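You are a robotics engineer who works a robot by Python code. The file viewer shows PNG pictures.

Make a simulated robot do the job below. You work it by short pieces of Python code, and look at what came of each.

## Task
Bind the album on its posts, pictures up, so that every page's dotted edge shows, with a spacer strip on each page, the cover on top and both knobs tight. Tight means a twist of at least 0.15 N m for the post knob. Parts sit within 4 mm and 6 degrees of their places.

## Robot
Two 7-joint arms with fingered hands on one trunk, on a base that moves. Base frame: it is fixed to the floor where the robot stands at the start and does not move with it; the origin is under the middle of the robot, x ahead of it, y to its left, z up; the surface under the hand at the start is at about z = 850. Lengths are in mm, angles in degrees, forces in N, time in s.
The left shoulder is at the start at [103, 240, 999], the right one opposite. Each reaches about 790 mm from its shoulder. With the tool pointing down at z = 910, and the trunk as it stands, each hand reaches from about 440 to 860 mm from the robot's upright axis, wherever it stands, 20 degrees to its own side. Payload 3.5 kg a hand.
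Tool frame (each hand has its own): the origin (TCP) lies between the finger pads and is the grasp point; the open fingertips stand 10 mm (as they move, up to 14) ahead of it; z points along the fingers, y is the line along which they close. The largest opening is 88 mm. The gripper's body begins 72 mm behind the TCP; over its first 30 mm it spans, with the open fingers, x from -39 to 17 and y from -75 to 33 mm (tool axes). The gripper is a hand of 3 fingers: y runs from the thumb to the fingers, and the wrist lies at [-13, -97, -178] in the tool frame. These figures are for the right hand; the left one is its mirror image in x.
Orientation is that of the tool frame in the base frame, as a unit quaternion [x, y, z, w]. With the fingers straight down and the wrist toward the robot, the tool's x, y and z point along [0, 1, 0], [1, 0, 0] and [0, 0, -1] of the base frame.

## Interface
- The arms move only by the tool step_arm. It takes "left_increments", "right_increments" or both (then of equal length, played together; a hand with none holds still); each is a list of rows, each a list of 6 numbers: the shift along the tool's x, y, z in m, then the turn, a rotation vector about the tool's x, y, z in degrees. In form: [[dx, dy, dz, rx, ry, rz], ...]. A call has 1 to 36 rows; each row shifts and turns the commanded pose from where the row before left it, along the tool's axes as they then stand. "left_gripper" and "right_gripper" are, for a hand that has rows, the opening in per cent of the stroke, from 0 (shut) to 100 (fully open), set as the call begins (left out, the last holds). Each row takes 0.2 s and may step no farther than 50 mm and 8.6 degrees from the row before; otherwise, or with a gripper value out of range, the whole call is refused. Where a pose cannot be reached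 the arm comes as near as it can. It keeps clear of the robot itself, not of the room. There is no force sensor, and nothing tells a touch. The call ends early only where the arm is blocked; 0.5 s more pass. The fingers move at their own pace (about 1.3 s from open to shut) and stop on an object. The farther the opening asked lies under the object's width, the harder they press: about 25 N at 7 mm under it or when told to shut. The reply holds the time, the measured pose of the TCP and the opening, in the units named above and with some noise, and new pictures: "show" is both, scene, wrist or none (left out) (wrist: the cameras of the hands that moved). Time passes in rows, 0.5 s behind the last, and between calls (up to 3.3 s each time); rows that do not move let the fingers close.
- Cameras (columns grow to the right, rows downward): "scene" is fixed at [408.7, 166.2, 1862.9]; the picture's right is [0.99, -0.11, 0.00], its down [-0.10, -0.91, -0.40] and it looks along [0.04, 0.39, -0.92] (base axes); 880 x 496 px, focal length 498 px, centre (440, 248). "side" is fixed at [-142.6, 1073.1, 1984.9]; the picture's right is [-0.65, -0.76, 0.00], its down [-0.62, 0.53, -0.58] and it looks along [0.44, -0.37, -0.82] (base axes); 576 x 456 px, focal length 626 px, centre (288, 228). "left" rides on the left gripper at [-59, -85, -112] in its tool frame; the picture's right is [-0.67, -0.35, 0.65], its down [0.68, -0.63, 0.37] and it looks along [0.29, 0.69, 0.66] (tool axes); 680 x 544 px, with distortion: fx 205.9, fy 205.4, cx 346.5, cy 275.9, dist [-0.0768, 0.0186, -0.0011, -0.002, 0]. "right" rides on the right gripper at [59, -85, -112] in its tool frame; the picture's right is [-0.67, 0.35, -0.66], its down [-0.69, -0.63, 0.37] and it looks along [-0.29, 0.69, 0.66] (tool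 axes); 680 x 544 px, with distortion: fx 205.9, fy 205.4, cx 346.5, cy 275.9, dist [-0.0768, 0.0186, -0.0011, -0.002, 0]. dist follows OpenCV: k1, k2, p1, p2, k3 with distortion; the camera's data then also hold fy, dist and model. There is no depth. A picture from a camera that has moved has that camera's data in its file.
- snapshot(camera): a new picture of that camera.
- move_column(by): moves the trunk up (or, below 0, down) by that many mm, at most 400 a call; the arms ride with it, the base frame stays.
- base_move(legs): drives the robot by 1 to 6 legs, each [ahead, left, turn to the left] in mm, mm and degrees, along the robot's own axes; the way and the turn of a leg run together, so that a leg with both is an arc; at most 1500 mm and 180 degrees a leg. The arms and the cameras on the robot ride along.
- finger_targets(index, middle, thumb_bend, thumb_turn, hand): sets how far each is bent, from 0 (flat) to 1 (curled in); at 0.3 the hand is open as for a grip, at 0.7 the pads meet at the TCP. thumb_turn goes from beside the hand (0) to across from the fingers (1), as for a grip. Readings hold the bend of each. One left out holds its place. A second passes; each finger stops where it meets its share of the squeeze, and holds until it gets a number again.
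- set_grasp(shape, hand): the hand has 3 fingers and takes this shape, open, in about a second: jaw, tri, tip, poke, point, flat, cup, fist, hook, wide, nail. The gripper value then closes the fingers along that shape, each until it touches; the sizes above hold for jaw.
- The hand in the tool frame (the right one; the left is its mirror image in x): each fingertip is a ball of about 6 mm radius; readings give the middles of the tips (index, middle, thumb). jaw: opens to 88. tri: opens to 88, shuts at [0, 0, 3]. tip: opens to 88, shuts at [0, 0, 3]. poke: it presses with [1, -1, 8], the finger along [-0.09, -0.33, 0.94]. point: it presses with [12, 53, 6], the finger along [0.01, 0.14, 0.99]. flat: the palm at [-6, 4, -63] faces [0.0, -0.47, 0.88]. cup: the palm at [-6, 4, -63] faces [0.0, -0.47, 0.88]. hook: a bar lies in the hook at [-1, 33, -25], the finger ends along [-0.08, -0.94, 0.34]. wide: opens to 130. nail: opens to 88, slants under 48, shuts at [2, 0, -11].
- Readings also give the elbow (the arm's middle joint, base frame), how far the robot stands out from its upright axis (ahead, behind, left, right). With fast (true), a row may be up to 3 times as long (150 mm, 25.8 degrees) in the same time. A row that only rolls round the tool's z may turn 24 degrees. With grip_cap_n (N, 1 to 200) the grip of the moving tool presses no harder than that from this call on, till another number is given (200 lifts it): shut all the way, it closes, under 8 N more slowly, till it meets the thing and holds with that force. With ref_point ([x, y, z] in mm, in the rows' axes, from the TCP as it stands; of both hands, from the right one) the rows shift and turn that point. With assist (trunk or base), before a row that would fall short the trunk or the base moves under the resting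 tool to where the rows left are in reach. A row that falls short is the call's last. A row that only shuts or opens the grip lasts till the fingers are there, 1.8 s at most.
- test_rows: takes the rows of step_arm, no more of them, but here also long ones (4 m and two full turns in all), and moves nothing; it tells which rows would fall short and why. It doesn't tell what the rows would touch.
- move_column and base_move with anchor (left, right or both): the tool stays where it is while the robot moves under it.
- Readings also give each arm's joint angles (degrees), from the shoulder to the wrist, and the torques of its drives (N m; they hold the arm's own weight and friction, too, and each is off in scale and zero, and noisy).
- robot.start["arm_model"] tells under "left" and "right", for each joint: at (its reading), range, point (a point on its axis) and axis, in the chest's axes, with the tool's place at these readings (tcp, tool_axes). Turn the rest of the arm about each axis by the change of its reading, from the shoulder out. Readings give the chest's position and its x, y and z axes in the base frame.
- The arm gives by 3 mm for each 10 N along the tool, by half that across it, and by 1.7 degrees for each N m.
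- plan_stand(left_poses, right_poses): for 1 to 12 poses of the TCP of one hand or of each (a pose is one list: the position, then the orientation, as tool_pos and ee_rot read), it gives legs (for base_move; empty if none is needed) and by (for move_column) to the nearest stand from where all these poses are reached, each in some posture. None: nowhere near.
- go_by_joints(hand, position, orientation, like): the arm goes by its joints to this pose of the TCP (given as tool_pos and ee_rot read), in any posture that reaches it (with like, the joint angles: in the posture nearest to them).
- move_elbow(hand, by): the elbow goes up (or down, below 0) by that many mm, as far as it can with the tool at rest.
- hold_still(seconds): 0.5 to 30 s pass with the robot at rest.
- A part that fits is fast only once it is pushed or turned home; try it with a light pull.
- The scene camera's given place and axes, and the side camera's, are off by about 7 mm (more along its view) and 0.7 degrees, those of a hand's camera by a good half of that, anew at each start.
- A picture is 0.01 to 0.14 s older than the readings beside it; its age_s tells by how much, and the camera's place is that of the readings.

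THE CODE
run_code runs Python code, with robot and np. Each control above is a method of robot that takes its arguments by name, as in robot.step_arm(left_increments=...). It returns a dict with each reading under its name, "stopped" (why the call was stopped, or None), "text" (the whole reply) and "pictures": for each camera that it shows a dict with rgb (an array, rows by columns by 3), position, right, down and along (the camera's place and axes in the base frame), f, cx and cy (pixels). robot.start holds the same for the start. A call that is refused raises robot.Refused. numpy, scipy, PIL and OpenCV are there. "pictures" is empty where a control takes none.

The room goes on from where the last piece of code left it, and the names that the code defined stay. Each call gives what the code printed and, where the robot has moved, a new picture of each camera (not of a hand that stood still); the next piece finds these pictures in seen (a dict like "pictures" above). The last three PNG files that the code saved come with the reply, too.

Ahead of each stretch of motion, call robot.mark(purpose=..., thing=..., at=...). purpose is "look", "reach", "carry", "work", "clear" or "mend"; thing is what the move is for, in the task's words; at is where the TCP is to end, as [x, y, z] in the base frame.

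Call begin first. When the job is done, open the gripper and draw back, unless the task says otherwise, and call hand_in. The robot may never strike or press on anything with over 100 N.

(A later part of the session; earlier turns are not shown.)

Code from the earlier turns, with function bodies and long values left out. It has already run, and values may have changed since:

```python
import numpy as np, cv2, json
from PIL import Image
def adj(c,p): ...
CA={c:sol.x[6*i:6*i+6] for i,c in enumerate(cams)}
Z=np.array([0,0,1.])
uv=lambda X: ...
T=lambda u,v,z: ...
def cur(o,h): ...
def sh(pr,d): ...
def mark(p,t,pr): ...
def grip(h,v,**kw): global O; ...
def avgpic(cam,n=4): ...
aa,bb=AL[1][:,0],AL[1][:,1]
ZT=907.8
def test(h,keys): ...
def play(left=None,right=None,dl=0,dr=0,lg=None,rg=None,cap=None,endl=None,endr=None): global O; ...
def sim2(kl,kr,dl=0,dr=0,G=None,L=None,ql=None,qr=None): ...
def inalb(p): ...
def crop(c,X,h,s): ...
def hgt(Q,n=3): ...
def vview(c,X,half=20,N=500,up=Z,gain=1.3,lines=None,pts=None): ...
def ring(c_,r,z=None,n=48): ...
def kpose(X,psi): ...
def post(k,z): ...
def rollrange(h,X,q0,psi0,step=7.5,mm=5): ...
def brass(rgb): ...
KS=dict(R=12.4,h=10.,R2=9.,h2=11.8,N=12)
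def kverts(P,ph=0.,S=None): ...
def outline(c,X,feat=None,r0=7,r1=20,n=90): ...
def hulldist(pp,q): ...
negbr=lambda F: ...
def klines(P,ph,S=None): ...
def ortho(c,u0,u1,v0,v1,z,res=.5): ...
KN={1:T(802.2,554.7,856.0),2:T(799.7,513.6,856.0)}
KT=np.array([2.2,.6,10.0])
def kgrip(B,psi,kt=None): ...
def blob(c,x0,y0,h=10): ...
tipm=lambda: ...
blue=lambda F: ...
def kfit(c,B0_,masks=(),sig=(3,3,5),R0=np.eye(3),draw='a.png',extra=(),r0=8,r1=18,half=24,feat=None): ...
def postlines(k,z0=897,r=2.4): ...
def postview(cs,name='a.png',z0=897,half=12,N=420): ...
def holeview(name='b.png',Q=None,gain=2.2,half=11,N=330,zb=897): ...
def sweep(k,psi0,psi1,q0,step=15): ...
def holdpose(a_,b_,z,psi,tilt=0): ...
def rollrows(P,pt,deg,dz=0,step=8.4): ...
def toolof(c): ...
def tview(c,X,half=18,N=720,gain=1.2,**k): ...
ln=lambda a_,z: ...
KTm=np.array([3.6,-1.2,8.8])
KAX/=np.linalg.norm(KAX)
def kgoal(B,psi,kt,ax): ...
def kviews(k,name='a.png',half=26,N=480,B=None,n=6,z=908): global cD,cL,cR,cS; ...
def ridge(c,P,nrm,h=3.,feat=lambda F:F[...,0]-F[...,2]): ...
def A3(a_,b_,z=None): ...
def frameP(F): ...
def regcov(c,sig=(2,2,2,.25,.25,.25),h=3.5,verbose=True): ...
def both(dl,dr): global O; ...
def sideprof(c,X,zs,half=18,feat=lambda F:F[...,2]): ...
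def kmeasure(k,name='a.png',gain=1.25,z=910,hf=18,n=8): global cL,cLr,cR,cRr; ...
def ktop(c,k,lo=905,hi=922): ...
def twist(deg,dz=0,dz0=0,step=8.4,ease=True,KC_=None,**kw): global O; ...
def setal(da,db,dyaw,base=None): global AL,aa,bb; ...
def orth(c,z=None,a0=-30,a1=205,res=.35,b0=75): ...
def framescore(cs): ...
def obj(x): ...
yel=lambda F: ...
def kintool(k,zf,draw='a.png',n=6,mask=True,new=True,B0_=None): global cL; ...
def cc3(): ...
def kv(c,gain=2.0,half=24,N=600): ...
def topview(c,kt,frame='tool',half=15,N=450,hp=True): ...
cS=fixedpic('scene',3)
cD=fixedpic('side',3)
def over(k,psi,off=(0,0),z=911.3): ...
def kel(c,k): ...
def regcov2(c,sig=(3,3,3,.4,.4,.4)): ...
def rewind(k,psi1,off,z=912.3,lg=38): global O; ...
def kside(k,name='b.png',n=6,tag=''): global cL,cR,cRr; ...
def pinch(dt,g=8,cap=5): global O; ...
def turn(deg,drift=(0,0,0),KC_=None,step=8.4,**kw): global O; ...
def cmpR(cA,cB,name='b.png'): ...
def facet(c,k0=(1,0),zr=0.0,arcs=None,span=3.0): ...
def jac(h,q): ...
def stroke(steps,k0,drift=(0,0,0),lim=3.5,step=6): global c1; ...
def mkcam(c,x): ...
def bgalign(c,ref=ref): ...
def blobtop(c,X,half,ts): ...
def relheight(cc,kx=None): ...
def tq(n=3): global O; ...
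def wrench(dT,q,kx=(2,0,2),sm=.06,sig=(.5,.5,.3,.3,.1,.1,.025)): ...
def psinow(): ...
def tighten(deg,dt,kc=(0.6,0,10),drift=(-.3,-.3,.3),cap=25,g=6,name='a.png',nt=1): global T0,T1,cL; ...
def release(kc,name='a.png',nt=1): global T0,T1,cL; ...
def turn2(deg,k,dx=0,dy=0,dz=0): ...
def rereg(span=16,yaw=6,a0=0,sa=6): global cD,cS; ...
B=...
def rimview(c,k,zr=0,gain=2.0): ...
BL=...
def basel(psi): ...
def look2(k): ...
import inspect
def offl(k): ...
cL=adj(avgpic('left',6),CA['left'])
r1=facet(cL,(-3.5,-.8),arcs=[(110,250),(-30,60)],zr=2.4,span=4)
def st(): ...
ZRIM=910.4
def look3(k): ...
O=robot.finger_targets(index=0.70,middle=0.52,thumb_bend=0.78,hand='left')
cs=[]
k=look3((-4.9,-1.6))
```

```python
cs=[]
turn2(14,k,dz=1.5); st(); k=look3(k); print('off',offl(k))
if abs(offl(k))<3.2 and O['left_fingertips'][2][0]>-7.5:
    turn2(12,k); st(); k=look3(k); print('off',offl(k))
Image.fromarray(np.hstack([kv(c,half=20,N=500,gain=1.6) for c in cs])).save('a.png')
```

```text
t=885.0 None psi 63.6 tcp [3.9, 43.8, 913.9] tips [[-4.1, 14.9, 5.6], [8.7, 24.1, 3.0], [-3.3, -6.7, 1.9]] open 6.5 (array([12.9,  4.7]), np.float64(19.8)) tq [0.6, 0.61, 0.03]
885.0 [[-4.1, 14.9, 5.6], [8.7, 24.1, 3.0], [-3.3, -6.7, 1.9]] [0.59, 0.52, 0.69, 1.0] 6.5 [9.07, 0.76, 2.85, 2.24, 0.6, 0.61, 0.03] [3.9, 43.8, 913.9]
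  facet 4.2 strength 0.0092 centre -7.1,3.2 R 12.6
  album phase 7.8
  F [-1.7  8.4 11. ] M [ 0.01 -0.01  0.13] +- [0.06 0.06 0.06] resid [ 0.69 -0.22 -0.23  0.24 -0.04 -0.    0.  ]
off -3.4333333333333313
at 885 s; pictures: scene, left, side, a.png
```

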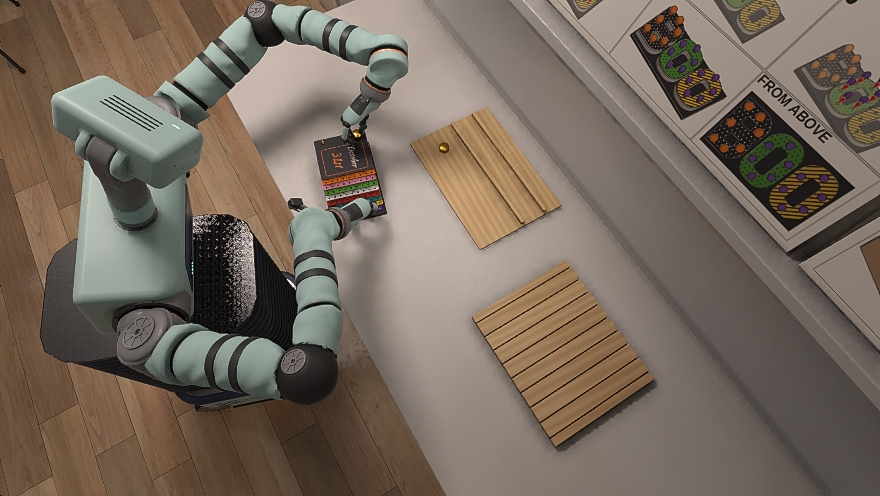

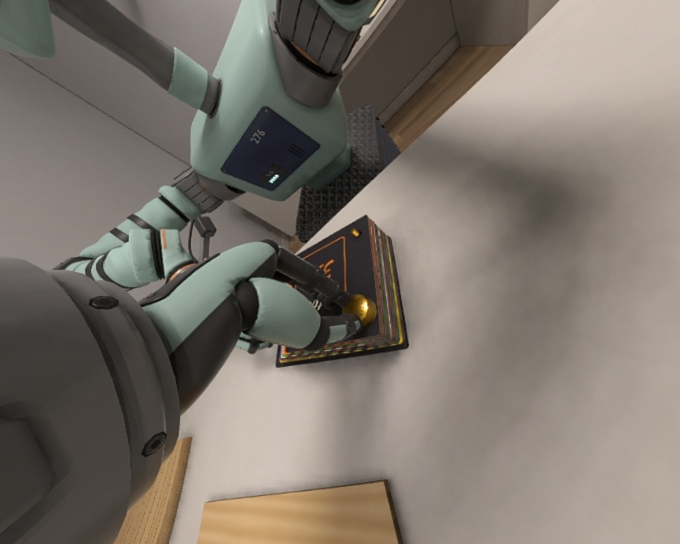

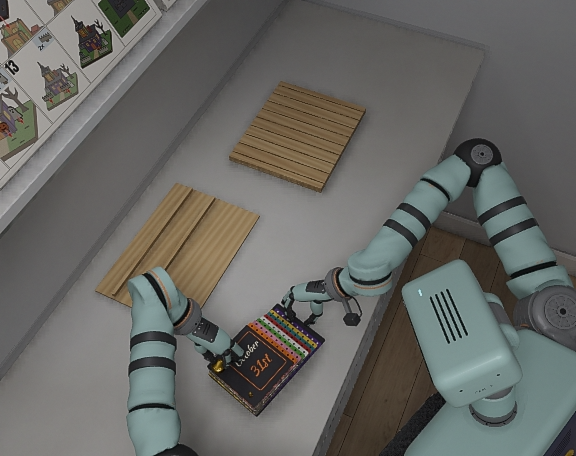

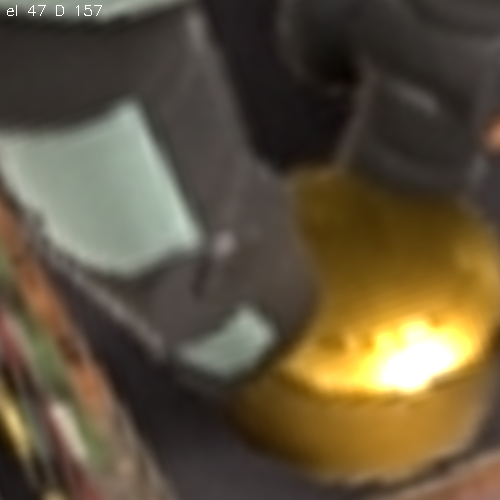

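```python
mark('mend','knob',cur(O,'left')); grip('left',44); st()
cL=adj(avgpic('left',6),CA['left']); r1=facet(cL,(-8,2),arcs=[(110,250),(-30,60)],zr=toolof(cL)[0][2]-ZRIM,span=5); print('album phase',round((r1[0]+psinow())%30,1),'tcp',inalb(cur(O,'left')[0]))
print(KS)
Image.fromarray(np.hstack([kv(cL,half=24,N=630,gain=1.6),r1[1][:630,:630]])).save('a.png')
```

```text
t=887.0 None [634.87 656.83 910.9 ] open 40.5 [[-4.8, 24.7, 2.7], [8.7, 26.7, 2.7], [-0.4, -27.1, 2.5]] [0.52, 0.52, 0.51, 1.0]
887.0 [[-4.8, 24.7, 2.7], [8.7, 26.7, 2.7], [-0.4, -27.1, 2.5]] [0.52, 0.52, 0.51, 1.0] 40.5 [13.3, 4.11, 6.09, -0.55, 0.27, 0.25, 0.1] [6.4, 41.6, 910.9]
  facet 6.5 strength 0.0093 centre -7.2,1.0 R 12.6
album phase 10.3 tcp [6.4, 41.6, 910.9]
{'R': np.float64(12.53325822961183), 'h': np.float64(11.183701965881529), 'R2': 9.0, 'h2': np.float64(12.98370196588153), 'N': 12}
at 887 s; pictures: scene, left, side, a.png
```

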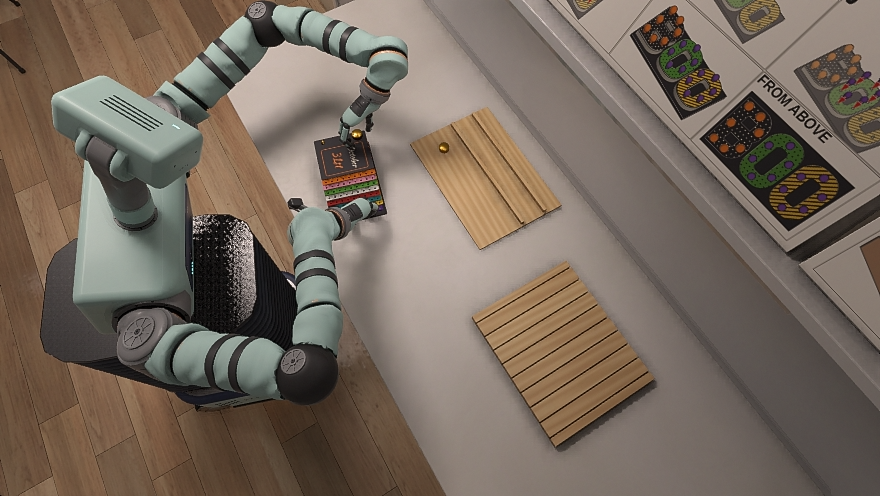

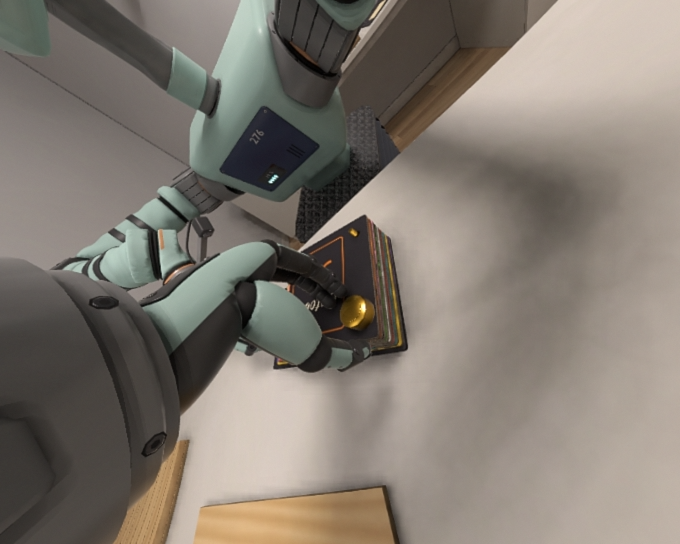

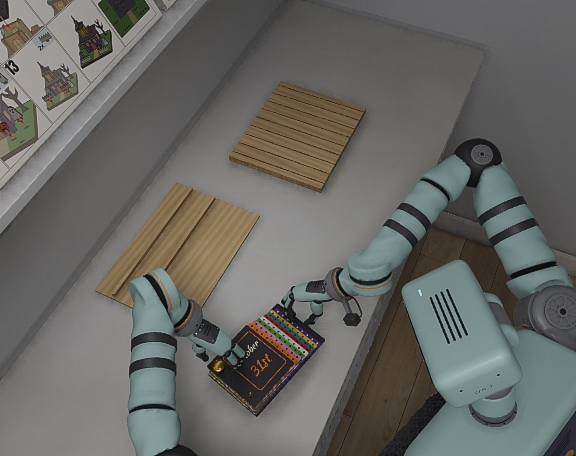

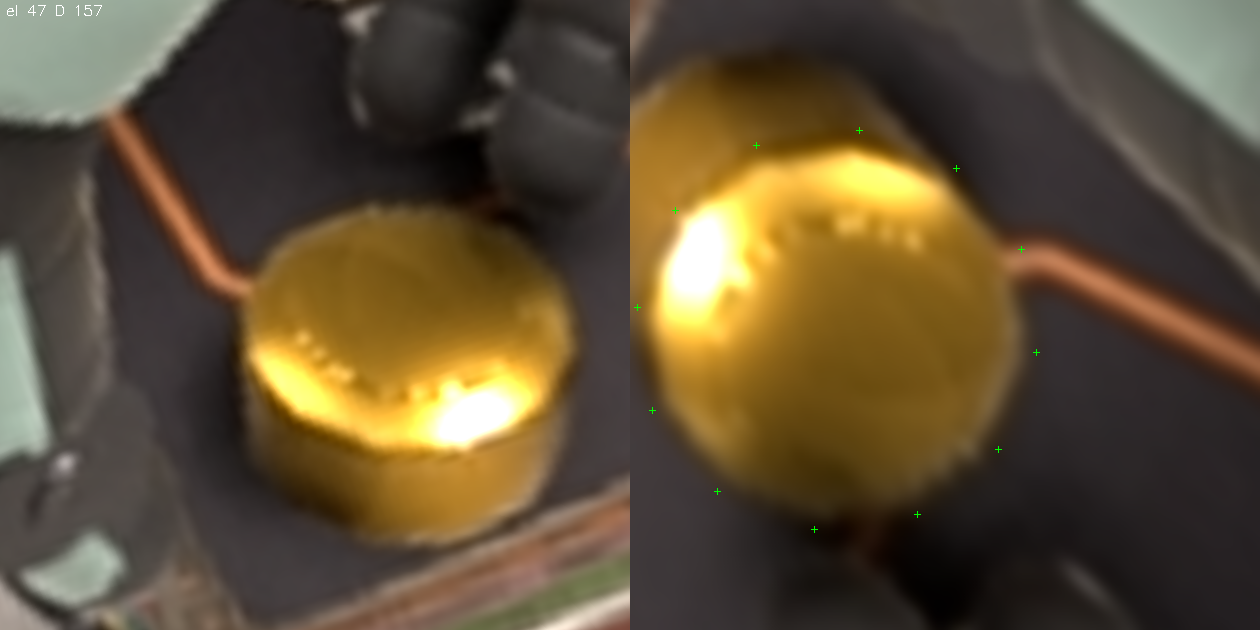

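```python
rereg(span=8,yaw=3,sa=4)
c1=cs[0]; c0=cL
ims=[]
for c in (c1,c0):
    cr=regcov(c); print(inalb(toolof(c)[0]),inalb(toolof(cr)[0]))
    ims.append(np.hstack([vview(c,post(1,895),45,600,gain=1.5,lines=klines((post(1,899.6),np.eye(3)),0)),vview(cr,post(1,895),45,600,gain=1.5,lines=klines((post(1,899.6),np.eye(3)),0)),vview(c,post(1,865)-10*aa+10*bb,45,600,gain=1.5)]))
Image.fromarray(np.vstack(ims)).save('a.png')
```

```text
album moved [-2.43 -2.82  0.75] score 1637 posts mid [594.8 677.8   0. ] from start 16.5 yaw 2.5
  cam shift [0.28 0.59 5.89] rot [ 1.87 -0.09  0.43] n [12, 1, 13, 0] rms px 0.09
[8.1, 47.7, 915.0] [5.2, 49.8, 917.6]
  cam shift [0.89 0.71 3.41] rot [ 1.6  -0.1   0.19] n [10, 2, 9, 4] rms px 0.12
[9.8, 43.7, 910.9] [7.8, 45.5, 911.5]
at 887 s; pictures: a.png
```

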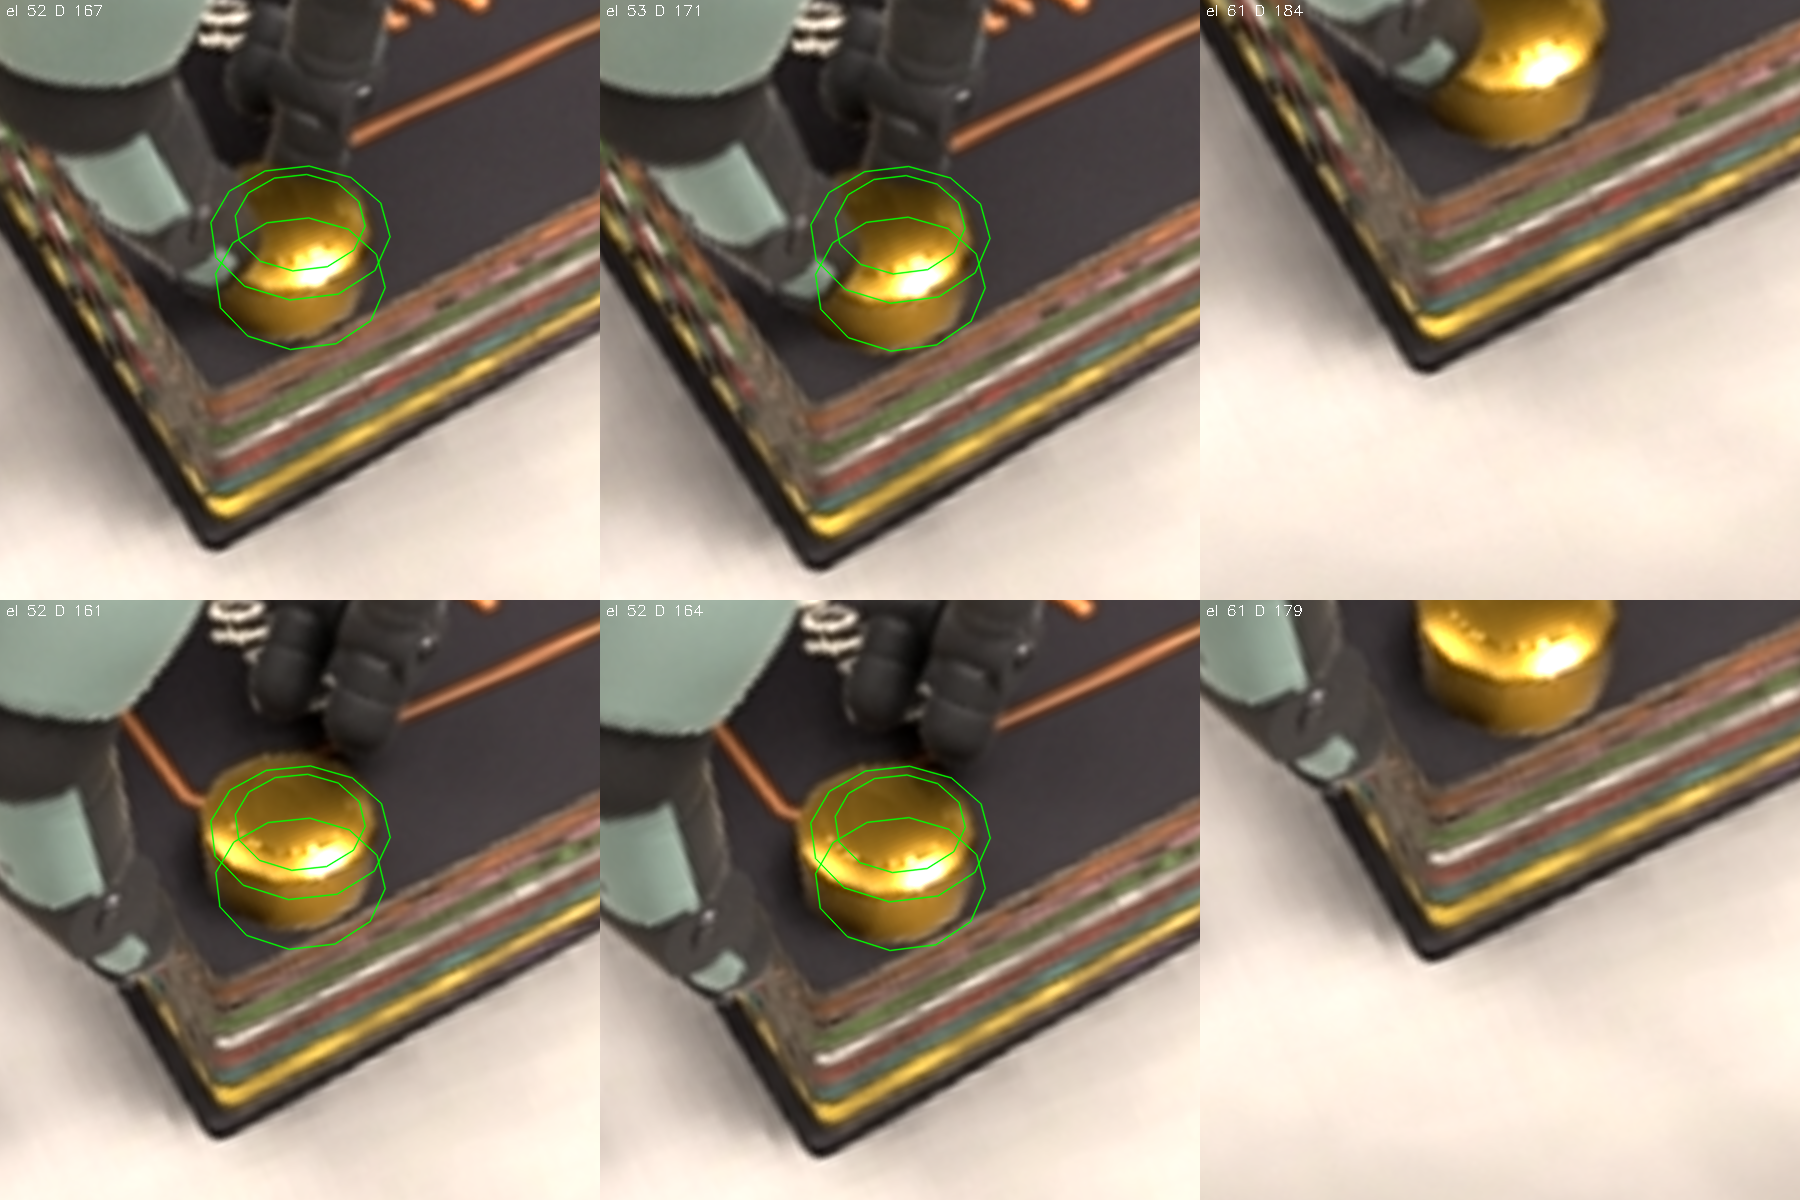

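```python
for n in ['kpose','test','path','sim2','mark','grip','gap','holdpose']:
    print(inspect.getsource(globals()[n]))
print([uv(x) for x in KN], KT, KTm, KAX)
B=T(802,554.5,855)
Image.fromarray(np.hstack([vview(c,B+6*Z,50,600,gain=1.2,lines=klines((B,np.eye(3)),0)) for c in (cS,cD,adj(avgpic('right',4),CA['right']))])).save('a.png')
```

```text
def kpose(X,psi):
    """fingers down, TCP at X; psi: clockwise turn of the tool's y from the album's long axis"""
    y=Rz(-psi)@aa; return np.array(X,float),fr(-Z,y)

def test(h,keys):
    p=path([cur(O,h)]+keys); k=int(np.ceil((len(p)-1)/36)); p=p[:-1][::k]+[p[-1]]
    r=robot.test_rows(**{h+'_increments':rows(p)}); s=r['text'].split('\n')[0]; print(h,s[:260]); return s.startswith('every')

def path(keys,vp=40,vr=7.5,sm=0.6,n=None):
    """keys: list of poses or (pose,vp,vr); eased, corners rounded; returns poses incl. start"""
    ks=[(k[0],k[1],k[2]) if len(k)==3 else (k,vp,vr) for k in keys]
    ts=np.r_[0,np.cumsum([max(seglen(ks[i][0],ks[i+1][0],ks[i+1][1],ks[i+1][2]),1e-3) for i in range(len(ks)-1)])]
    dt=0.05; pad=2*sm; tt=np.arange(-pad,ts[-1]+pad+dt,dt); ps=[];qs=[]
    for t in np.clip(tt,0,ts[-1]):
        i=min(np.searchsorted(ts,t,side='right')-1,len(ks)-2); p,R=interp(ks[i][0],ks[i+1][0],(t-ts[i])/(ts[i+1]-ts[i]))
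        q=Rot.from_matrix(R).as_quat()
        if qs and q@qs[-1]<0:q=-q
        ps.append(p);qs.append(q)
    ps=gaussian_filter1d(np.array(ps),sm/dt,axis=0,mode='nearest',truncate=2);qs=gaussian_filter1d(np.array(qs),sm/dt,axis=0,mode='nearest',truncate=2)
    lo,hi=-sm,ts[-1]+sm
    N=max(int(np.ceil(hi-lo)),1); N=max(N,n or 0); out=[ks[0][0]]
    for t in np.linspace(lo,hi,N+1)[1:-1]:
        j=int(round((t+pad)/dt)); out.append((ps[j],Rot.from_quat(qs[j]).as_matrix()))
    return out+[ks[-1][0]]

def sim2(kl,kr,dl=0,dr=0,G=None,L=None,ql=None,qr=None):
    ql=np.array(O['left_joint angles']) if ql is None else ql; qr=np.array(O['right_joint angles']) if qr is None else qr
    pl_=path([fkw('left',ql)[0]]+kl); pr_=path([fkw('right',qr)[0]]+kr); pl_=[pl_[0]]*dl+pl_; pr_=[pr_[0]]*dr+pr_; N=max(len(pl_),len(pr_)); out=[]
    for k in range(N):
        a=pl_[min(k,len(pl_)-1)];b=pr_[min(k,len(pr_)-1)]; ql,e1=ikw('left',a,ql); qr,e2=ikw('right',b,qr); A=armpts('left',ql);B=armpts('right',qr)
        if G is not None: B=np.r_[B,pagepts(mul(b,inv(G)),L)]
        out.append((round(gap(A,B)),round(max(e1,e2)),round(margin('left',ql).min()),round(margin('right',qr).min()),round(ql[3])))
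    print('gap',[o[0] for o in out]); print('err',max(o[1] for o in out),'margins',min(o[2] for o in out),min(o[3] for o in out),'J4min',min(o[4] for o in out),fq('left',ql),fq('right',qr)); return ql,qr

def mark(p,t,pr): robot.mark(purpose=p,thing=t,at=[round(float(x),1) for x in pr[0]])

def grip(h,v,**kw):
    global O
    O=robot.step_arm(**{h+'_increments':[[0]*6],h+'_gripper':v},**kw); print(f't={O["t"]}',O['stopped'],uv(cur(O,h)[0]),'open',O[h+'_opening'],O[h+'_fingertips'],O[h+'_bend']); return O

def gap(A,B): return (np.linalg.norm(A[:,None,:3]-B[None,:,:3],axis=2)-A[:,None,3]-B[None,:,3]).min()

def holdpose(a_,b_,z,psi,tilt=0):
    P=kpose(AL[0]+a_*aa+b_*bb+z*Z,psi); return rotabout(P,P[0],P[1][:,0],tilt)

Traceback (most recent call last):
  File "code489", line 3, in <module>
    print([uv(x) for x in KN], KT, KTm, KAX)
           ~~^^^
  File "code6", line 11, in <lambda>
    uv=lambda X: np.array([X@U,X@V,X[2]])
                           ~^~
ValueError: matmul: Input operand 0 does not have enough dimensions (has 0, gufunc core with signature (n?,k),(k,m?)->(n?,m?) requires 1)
at 887 s; pictures: none, as the robot has not moved
```

```python
print(KN, KT, KTm, KAX)
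B=T(802,554.5,855)
Image.fromarray(np.hstack([vview(c,B+6*Z,50,600,gain=1.2,lines=klines((B,np.eye(3)),0)) for c in (cS,cD,adj(avgpic('right',4),CA['right']))])).save('a.png')
a=cur(O,'left'); up=sh(a,45*Z)
for psi in (-40,-20,0):
    G=kgrip(B+11.7*Z,psi,np.array([1.3,-.3,0])); H=sh(G,45*Z); print(psi); test('left',[up,sh(H,30*Z),H,G]); 
    sim2([up,sh(H,30*Z),H,G],[cur(O,'right')])
```

```text
{1: array([492.61, 841.75, 856.  ]), 2: array([521.57, 708.  , 856.  ])} [ 2.2  0.6 10. ] [ 3.6 -1.2  8.8] [ 0.03  0.03 -1.  ]
-40
left every row is in reach
gap [149, 155, 160, 160, 161, 163, 165, 168, 173, 177, 183, 189, 196, 204, 206, 197, 184, 171, 166]
err 0 margins 26 18 J4min 63 [100, 55, -67, 66, -99, 68, 146] m26 [121, 55, -93, 126, -142, 60, -99] m18
-20
left every row is in reach
gap [149, 154, 159, 160, 161, 164, 168, 173, 178, 185, 193, 201, 210, 218, 215, 205, 201]
err 0 margins 29 18 J4min 47 [101, 49, -66, 51, -90, 81, 111] m49 [121, 55, -93, 126, -142, 60, -99] m18
0
left every row is in reach
gap [149, 154, 159, 161, 163, 168, 175, 184, 194, 199, 165, 163, 148, 146]
err 2 margins 3 18 J4min 5 [110, 29, -74, 5, -88, 110, 60] m3 [121, 55, -93, 126, -142, 60, -99] m18
at 887 s; pictures: scene, side, a.png
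```

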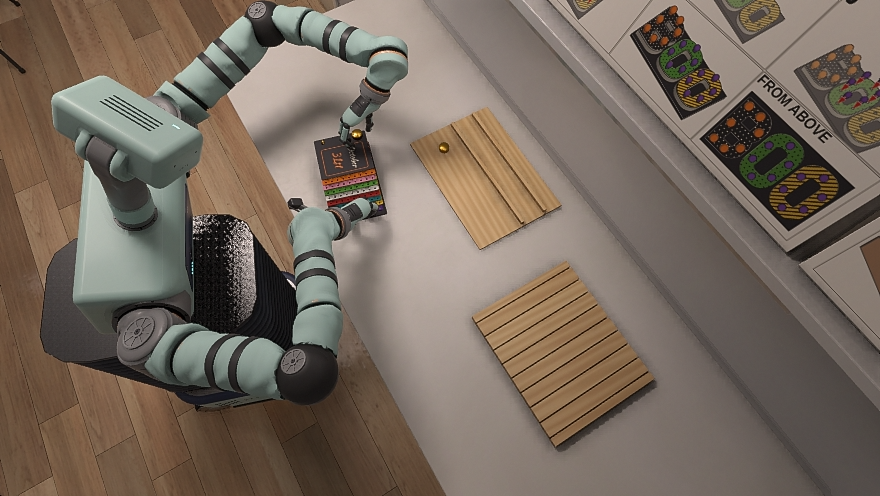

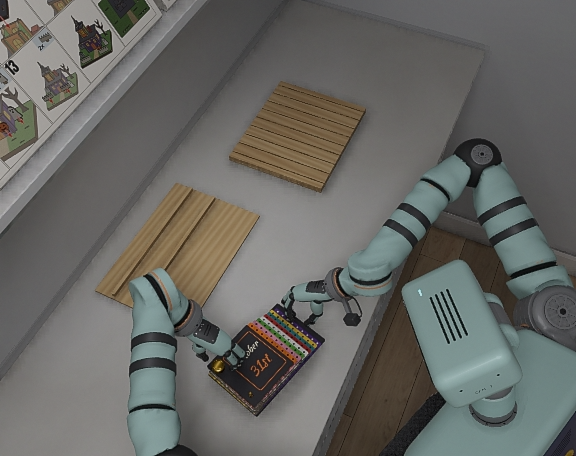

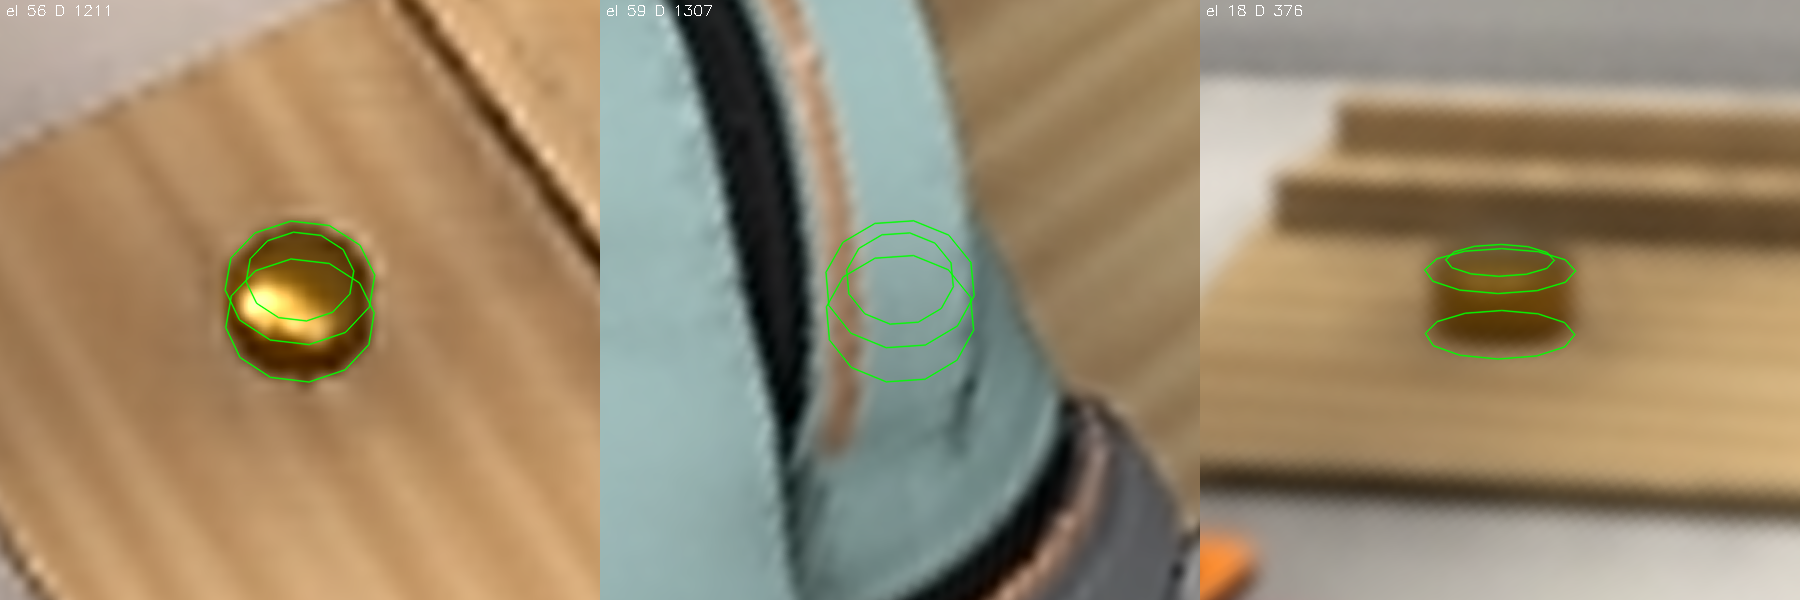

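```python
a=cur(O,'left'); up=sh(a,35*Z); PS=-25
G=kgrip(B+11.7*Z,PS,np.array([1.3,-.3,0])); H=sh(G,24*Z)
mark('reach','knob',G)
play(left=[(up,25,7.5),sh(H,40*Z),(H,22,7.5)],lg=44)
cL=adj(avgpic('left',6),CA['left'])
B1,ph=kfit(cL,B,masks=tipm(),sig=(4,4,2)); t=toolof(cL); print(uv(t[0]),t[1].T@(B1-t[0]))
```

```text
t=890.9 left rows 17/17 err [0.6 1.1 0.6] [ 0.   0.3 -0.1] open 39.6 q [104, 53, -66, 57, -92, 80, 121]
  knob [802.86 553.77 853.52] facet 26.4 n 76 inliers 68
[799.38 555.52 891.42] [ 2.95  2.26 37.92]
at 891 s; pictures: scene, left, side, a.png
```

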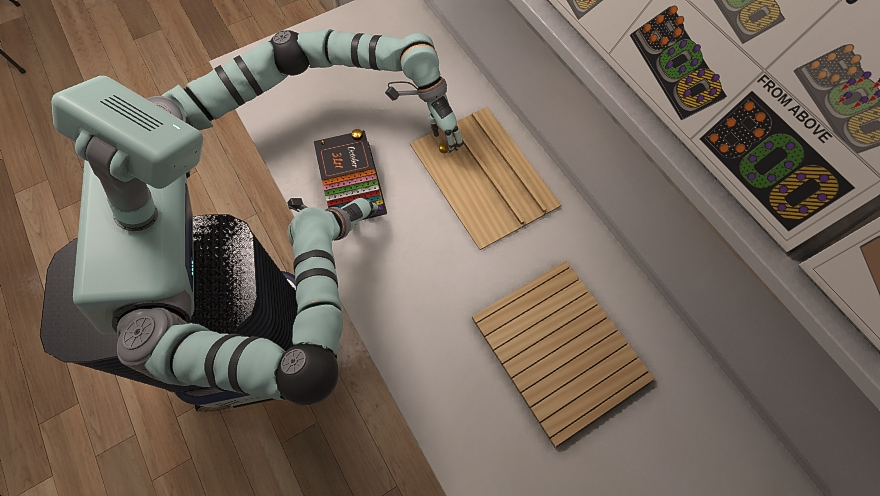

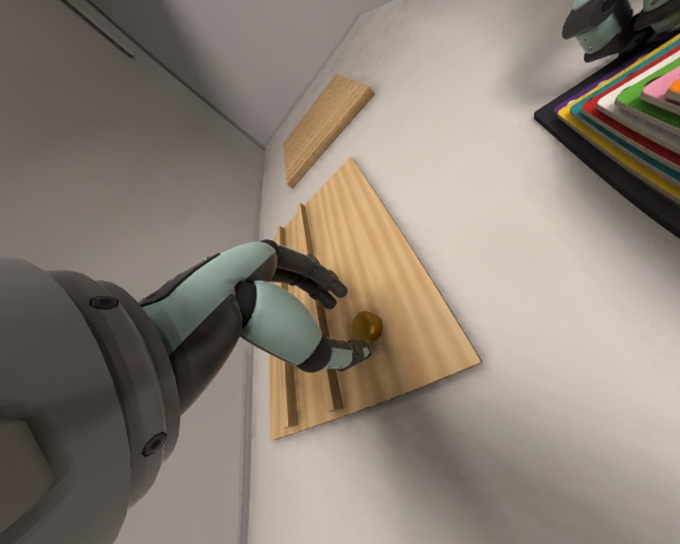

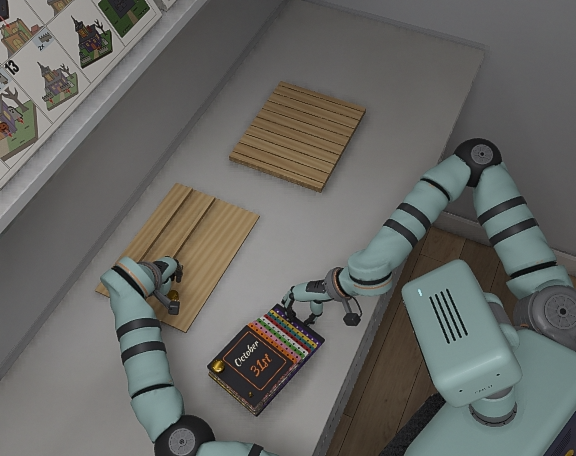

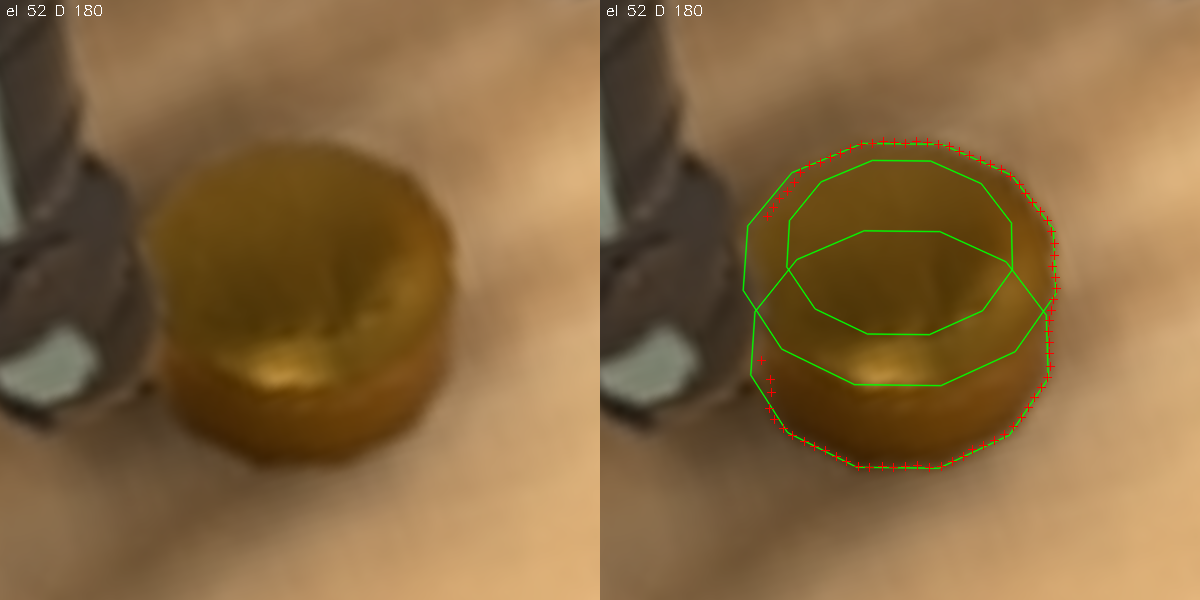

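```python
a=cur(O,'left'); G=sh(a,a[1]@np.array([0.6,1.7,0])); G=(np.r_[G[0][:2],866.8],kpose(G[0],PS)[1])
mark('reach','knob',G)
play(left=[(G,14,7.5)],lg=41)
cL=adj(avgpic('left',6),CA['left'])
B1,ph=kfit(cL,B1,masks=tipm(),sig=(4,4,2)); t=toolof(cL); print(uv(t[0]),t[1].T@(B1-t[0])); st()
```

```text
t=892.0 left rows 3/3 err [-2.9  0.2 -0.2] [-0.4  0.   0.3] open 36.8 q [101, 52, -65, 57, -92, 77, 120]
  knob [804.8  552.99 851.75] facet 25.5 n 82 inliers 51
[800.78 553.69 865.32] [ 3.87  1.2  13.59]
892.0 [[-4.5, 24.5, 3.4], [9.1, 24.3, 2.5], [0.4, -25.1, 2.0]] [0.54, 0.53, 0.52, 1.0] 36.8 [15.0, 5.68, 5.49, 0.65, 0.15, -0.14, 0.08] [64.5, 230.4, 866.6]
at 892 s; pictures: scene, left, side, a.png
```

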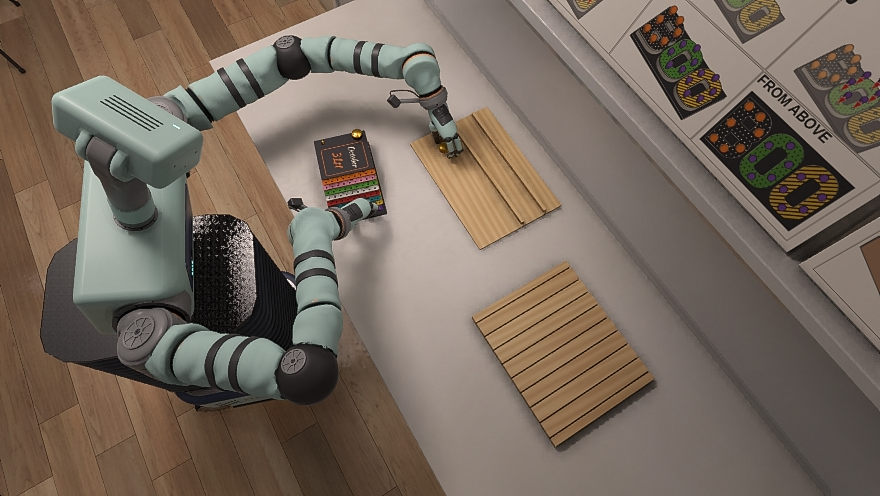

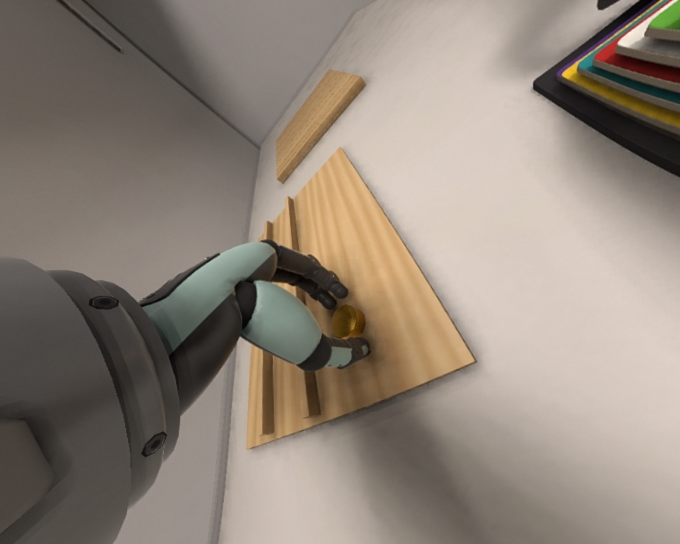

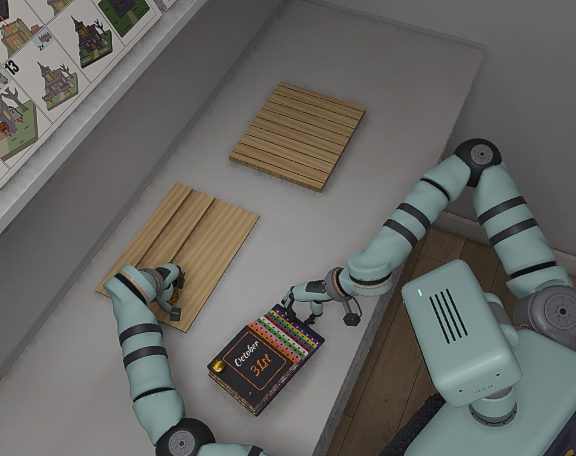

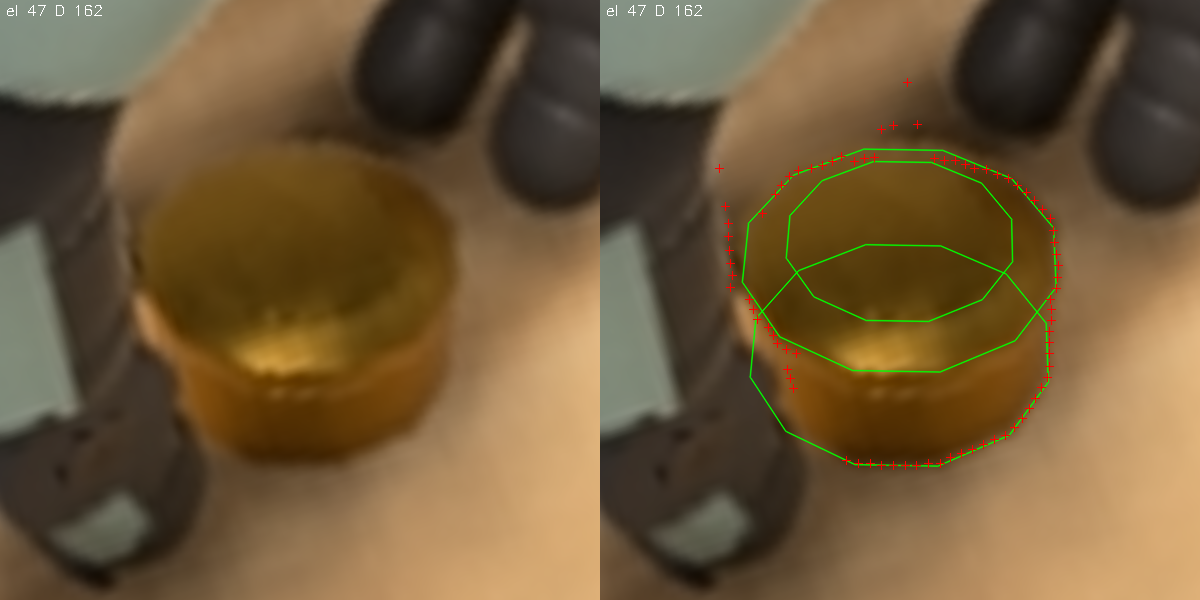

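```python
pinch((1.0,0,0),g=8,cap=6); st()
a=cur(O,'left'); kt=np.array([2.0,-0.5,11.0])
PB=0
Hh=kgrip(post(0,ZT+14),PB,kt); print(inalb(Hh[0]))
cL=adj(avgpic('left',4),CA['left']); Image.fromarray(kv(cL,gain=1.6)).save('a.png')
keys=[(sh(a,35*Z),25,7.5),(np.r_[a[0][:2]*.7+Hh[0][:2]*.3,950],a[1]),sh(Hh,18*Z),(Hh,20,7.5)]
test('left',keys[1:3]+[Hh]); sim2(keys,[cur(O,'right')])
```

```text
t 893.7 [64.2, 233.7, 867.4] [[-4.0, 14.5, 4.0], [8.9, 13.3, 3.9], [0.1, -20.3, 2.7]] 12.6 (array([ 0.9, -2.6]), np.float64(17.8))
893.7 [[-4.0, 14.5, 4.0], [8.9, 13.3, 3.9], [0.1, -20.3, 2.7]] [0.61, 0.63, 0.61, 1.0] 12.6 [14.65, 5.04, 4.51, 0.5, -0.08, -0.02, 0.08] [64.2, 233.7, 867.4]
[0.5, -42.0, 932.8]
left every row is in reach
gap [193, 196, 200, 195, 179, 165, 154, 149, 152, 152, 148, 147]
err 0 margins 22 18 J4min 55 [89, 96, -52, 122, -72, 77, 120] m22 [121, 55, -93, 126, -141, 60, -99] m18
at 894 s; pictures: scene, left, side, a.png
```

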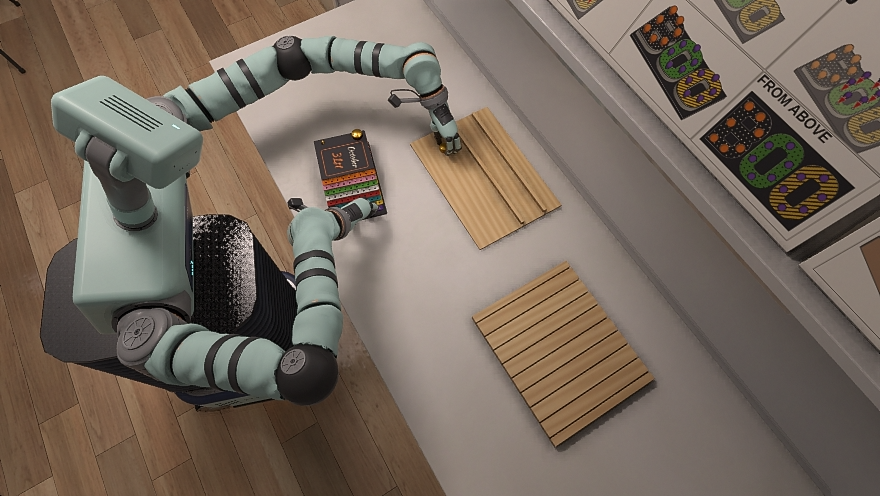

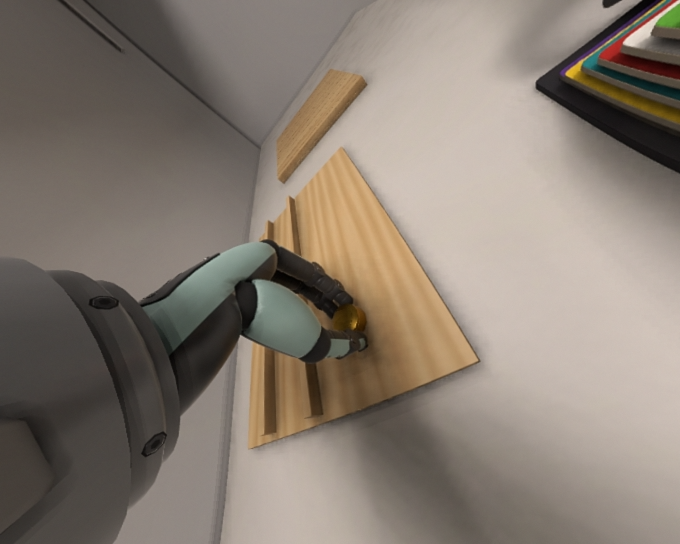

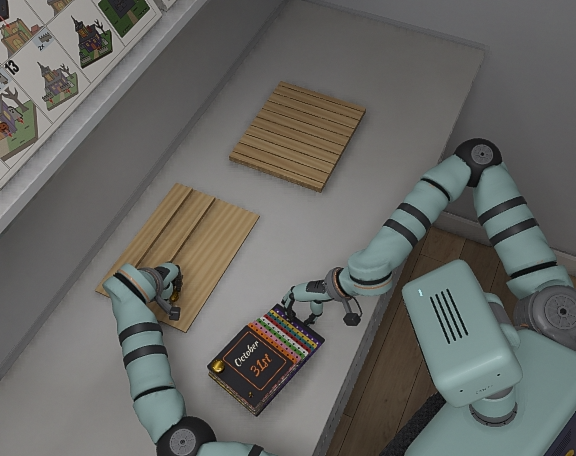

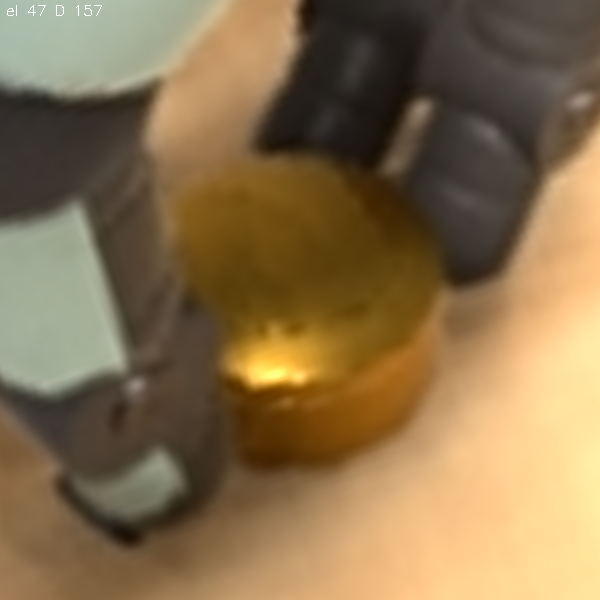

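```python
kt=np.array([1.2,-2.2,11.0]); PB=-10
Hh=kgrip(post(0,ZT+10),PB,kt)
keys=[(sh(a,35*Z),25,7.5),(np.r_[a[0][:2]*.7+Hh[0][:2]*.3,950],a[1]),sh(Hh,20*Z),(Hh,16,7.5)]
mark('carry','knob',kgrip(post(0,902),PB,kt))
play(left=keys); st()
KTm=kt.copy()
Bh=kmeasure(0,z=915,hf=22)
```

```text
t=897.1 left rows 12/12 err [ 0.1 -0.8  0.6] [ 0.3 -0.3 -0.3] open 10.5 q [88, 98, -48, 126, -76, 73, 135]
897.1 [[-4.7, 13.4, 4.9], [9.6, 12.2, 3.8], [1.0, -19.6, 4.9]] [0.61, 0.63, 0.63, 1.0] 10.5 [7.67, 4.74, 5.78, -1.48, 0.13, -0.26, 0.11] [3.1, -40.5, 929.4]
  cam shift [ 1.11 -0.39  0.28] rot [ 0.07  0.04 -0.61] n [2, 0, 13, 0] rms px 0.09
  cam shift [ 5.15  0.21 -5.84] rot [1.98 0.22 0.32] n [8, 4, 13, 10] rms px 0.04
knob by hand [3.7, -40.6, 920.0]
at 897 s; pictures: scene, left, side, a.png
```

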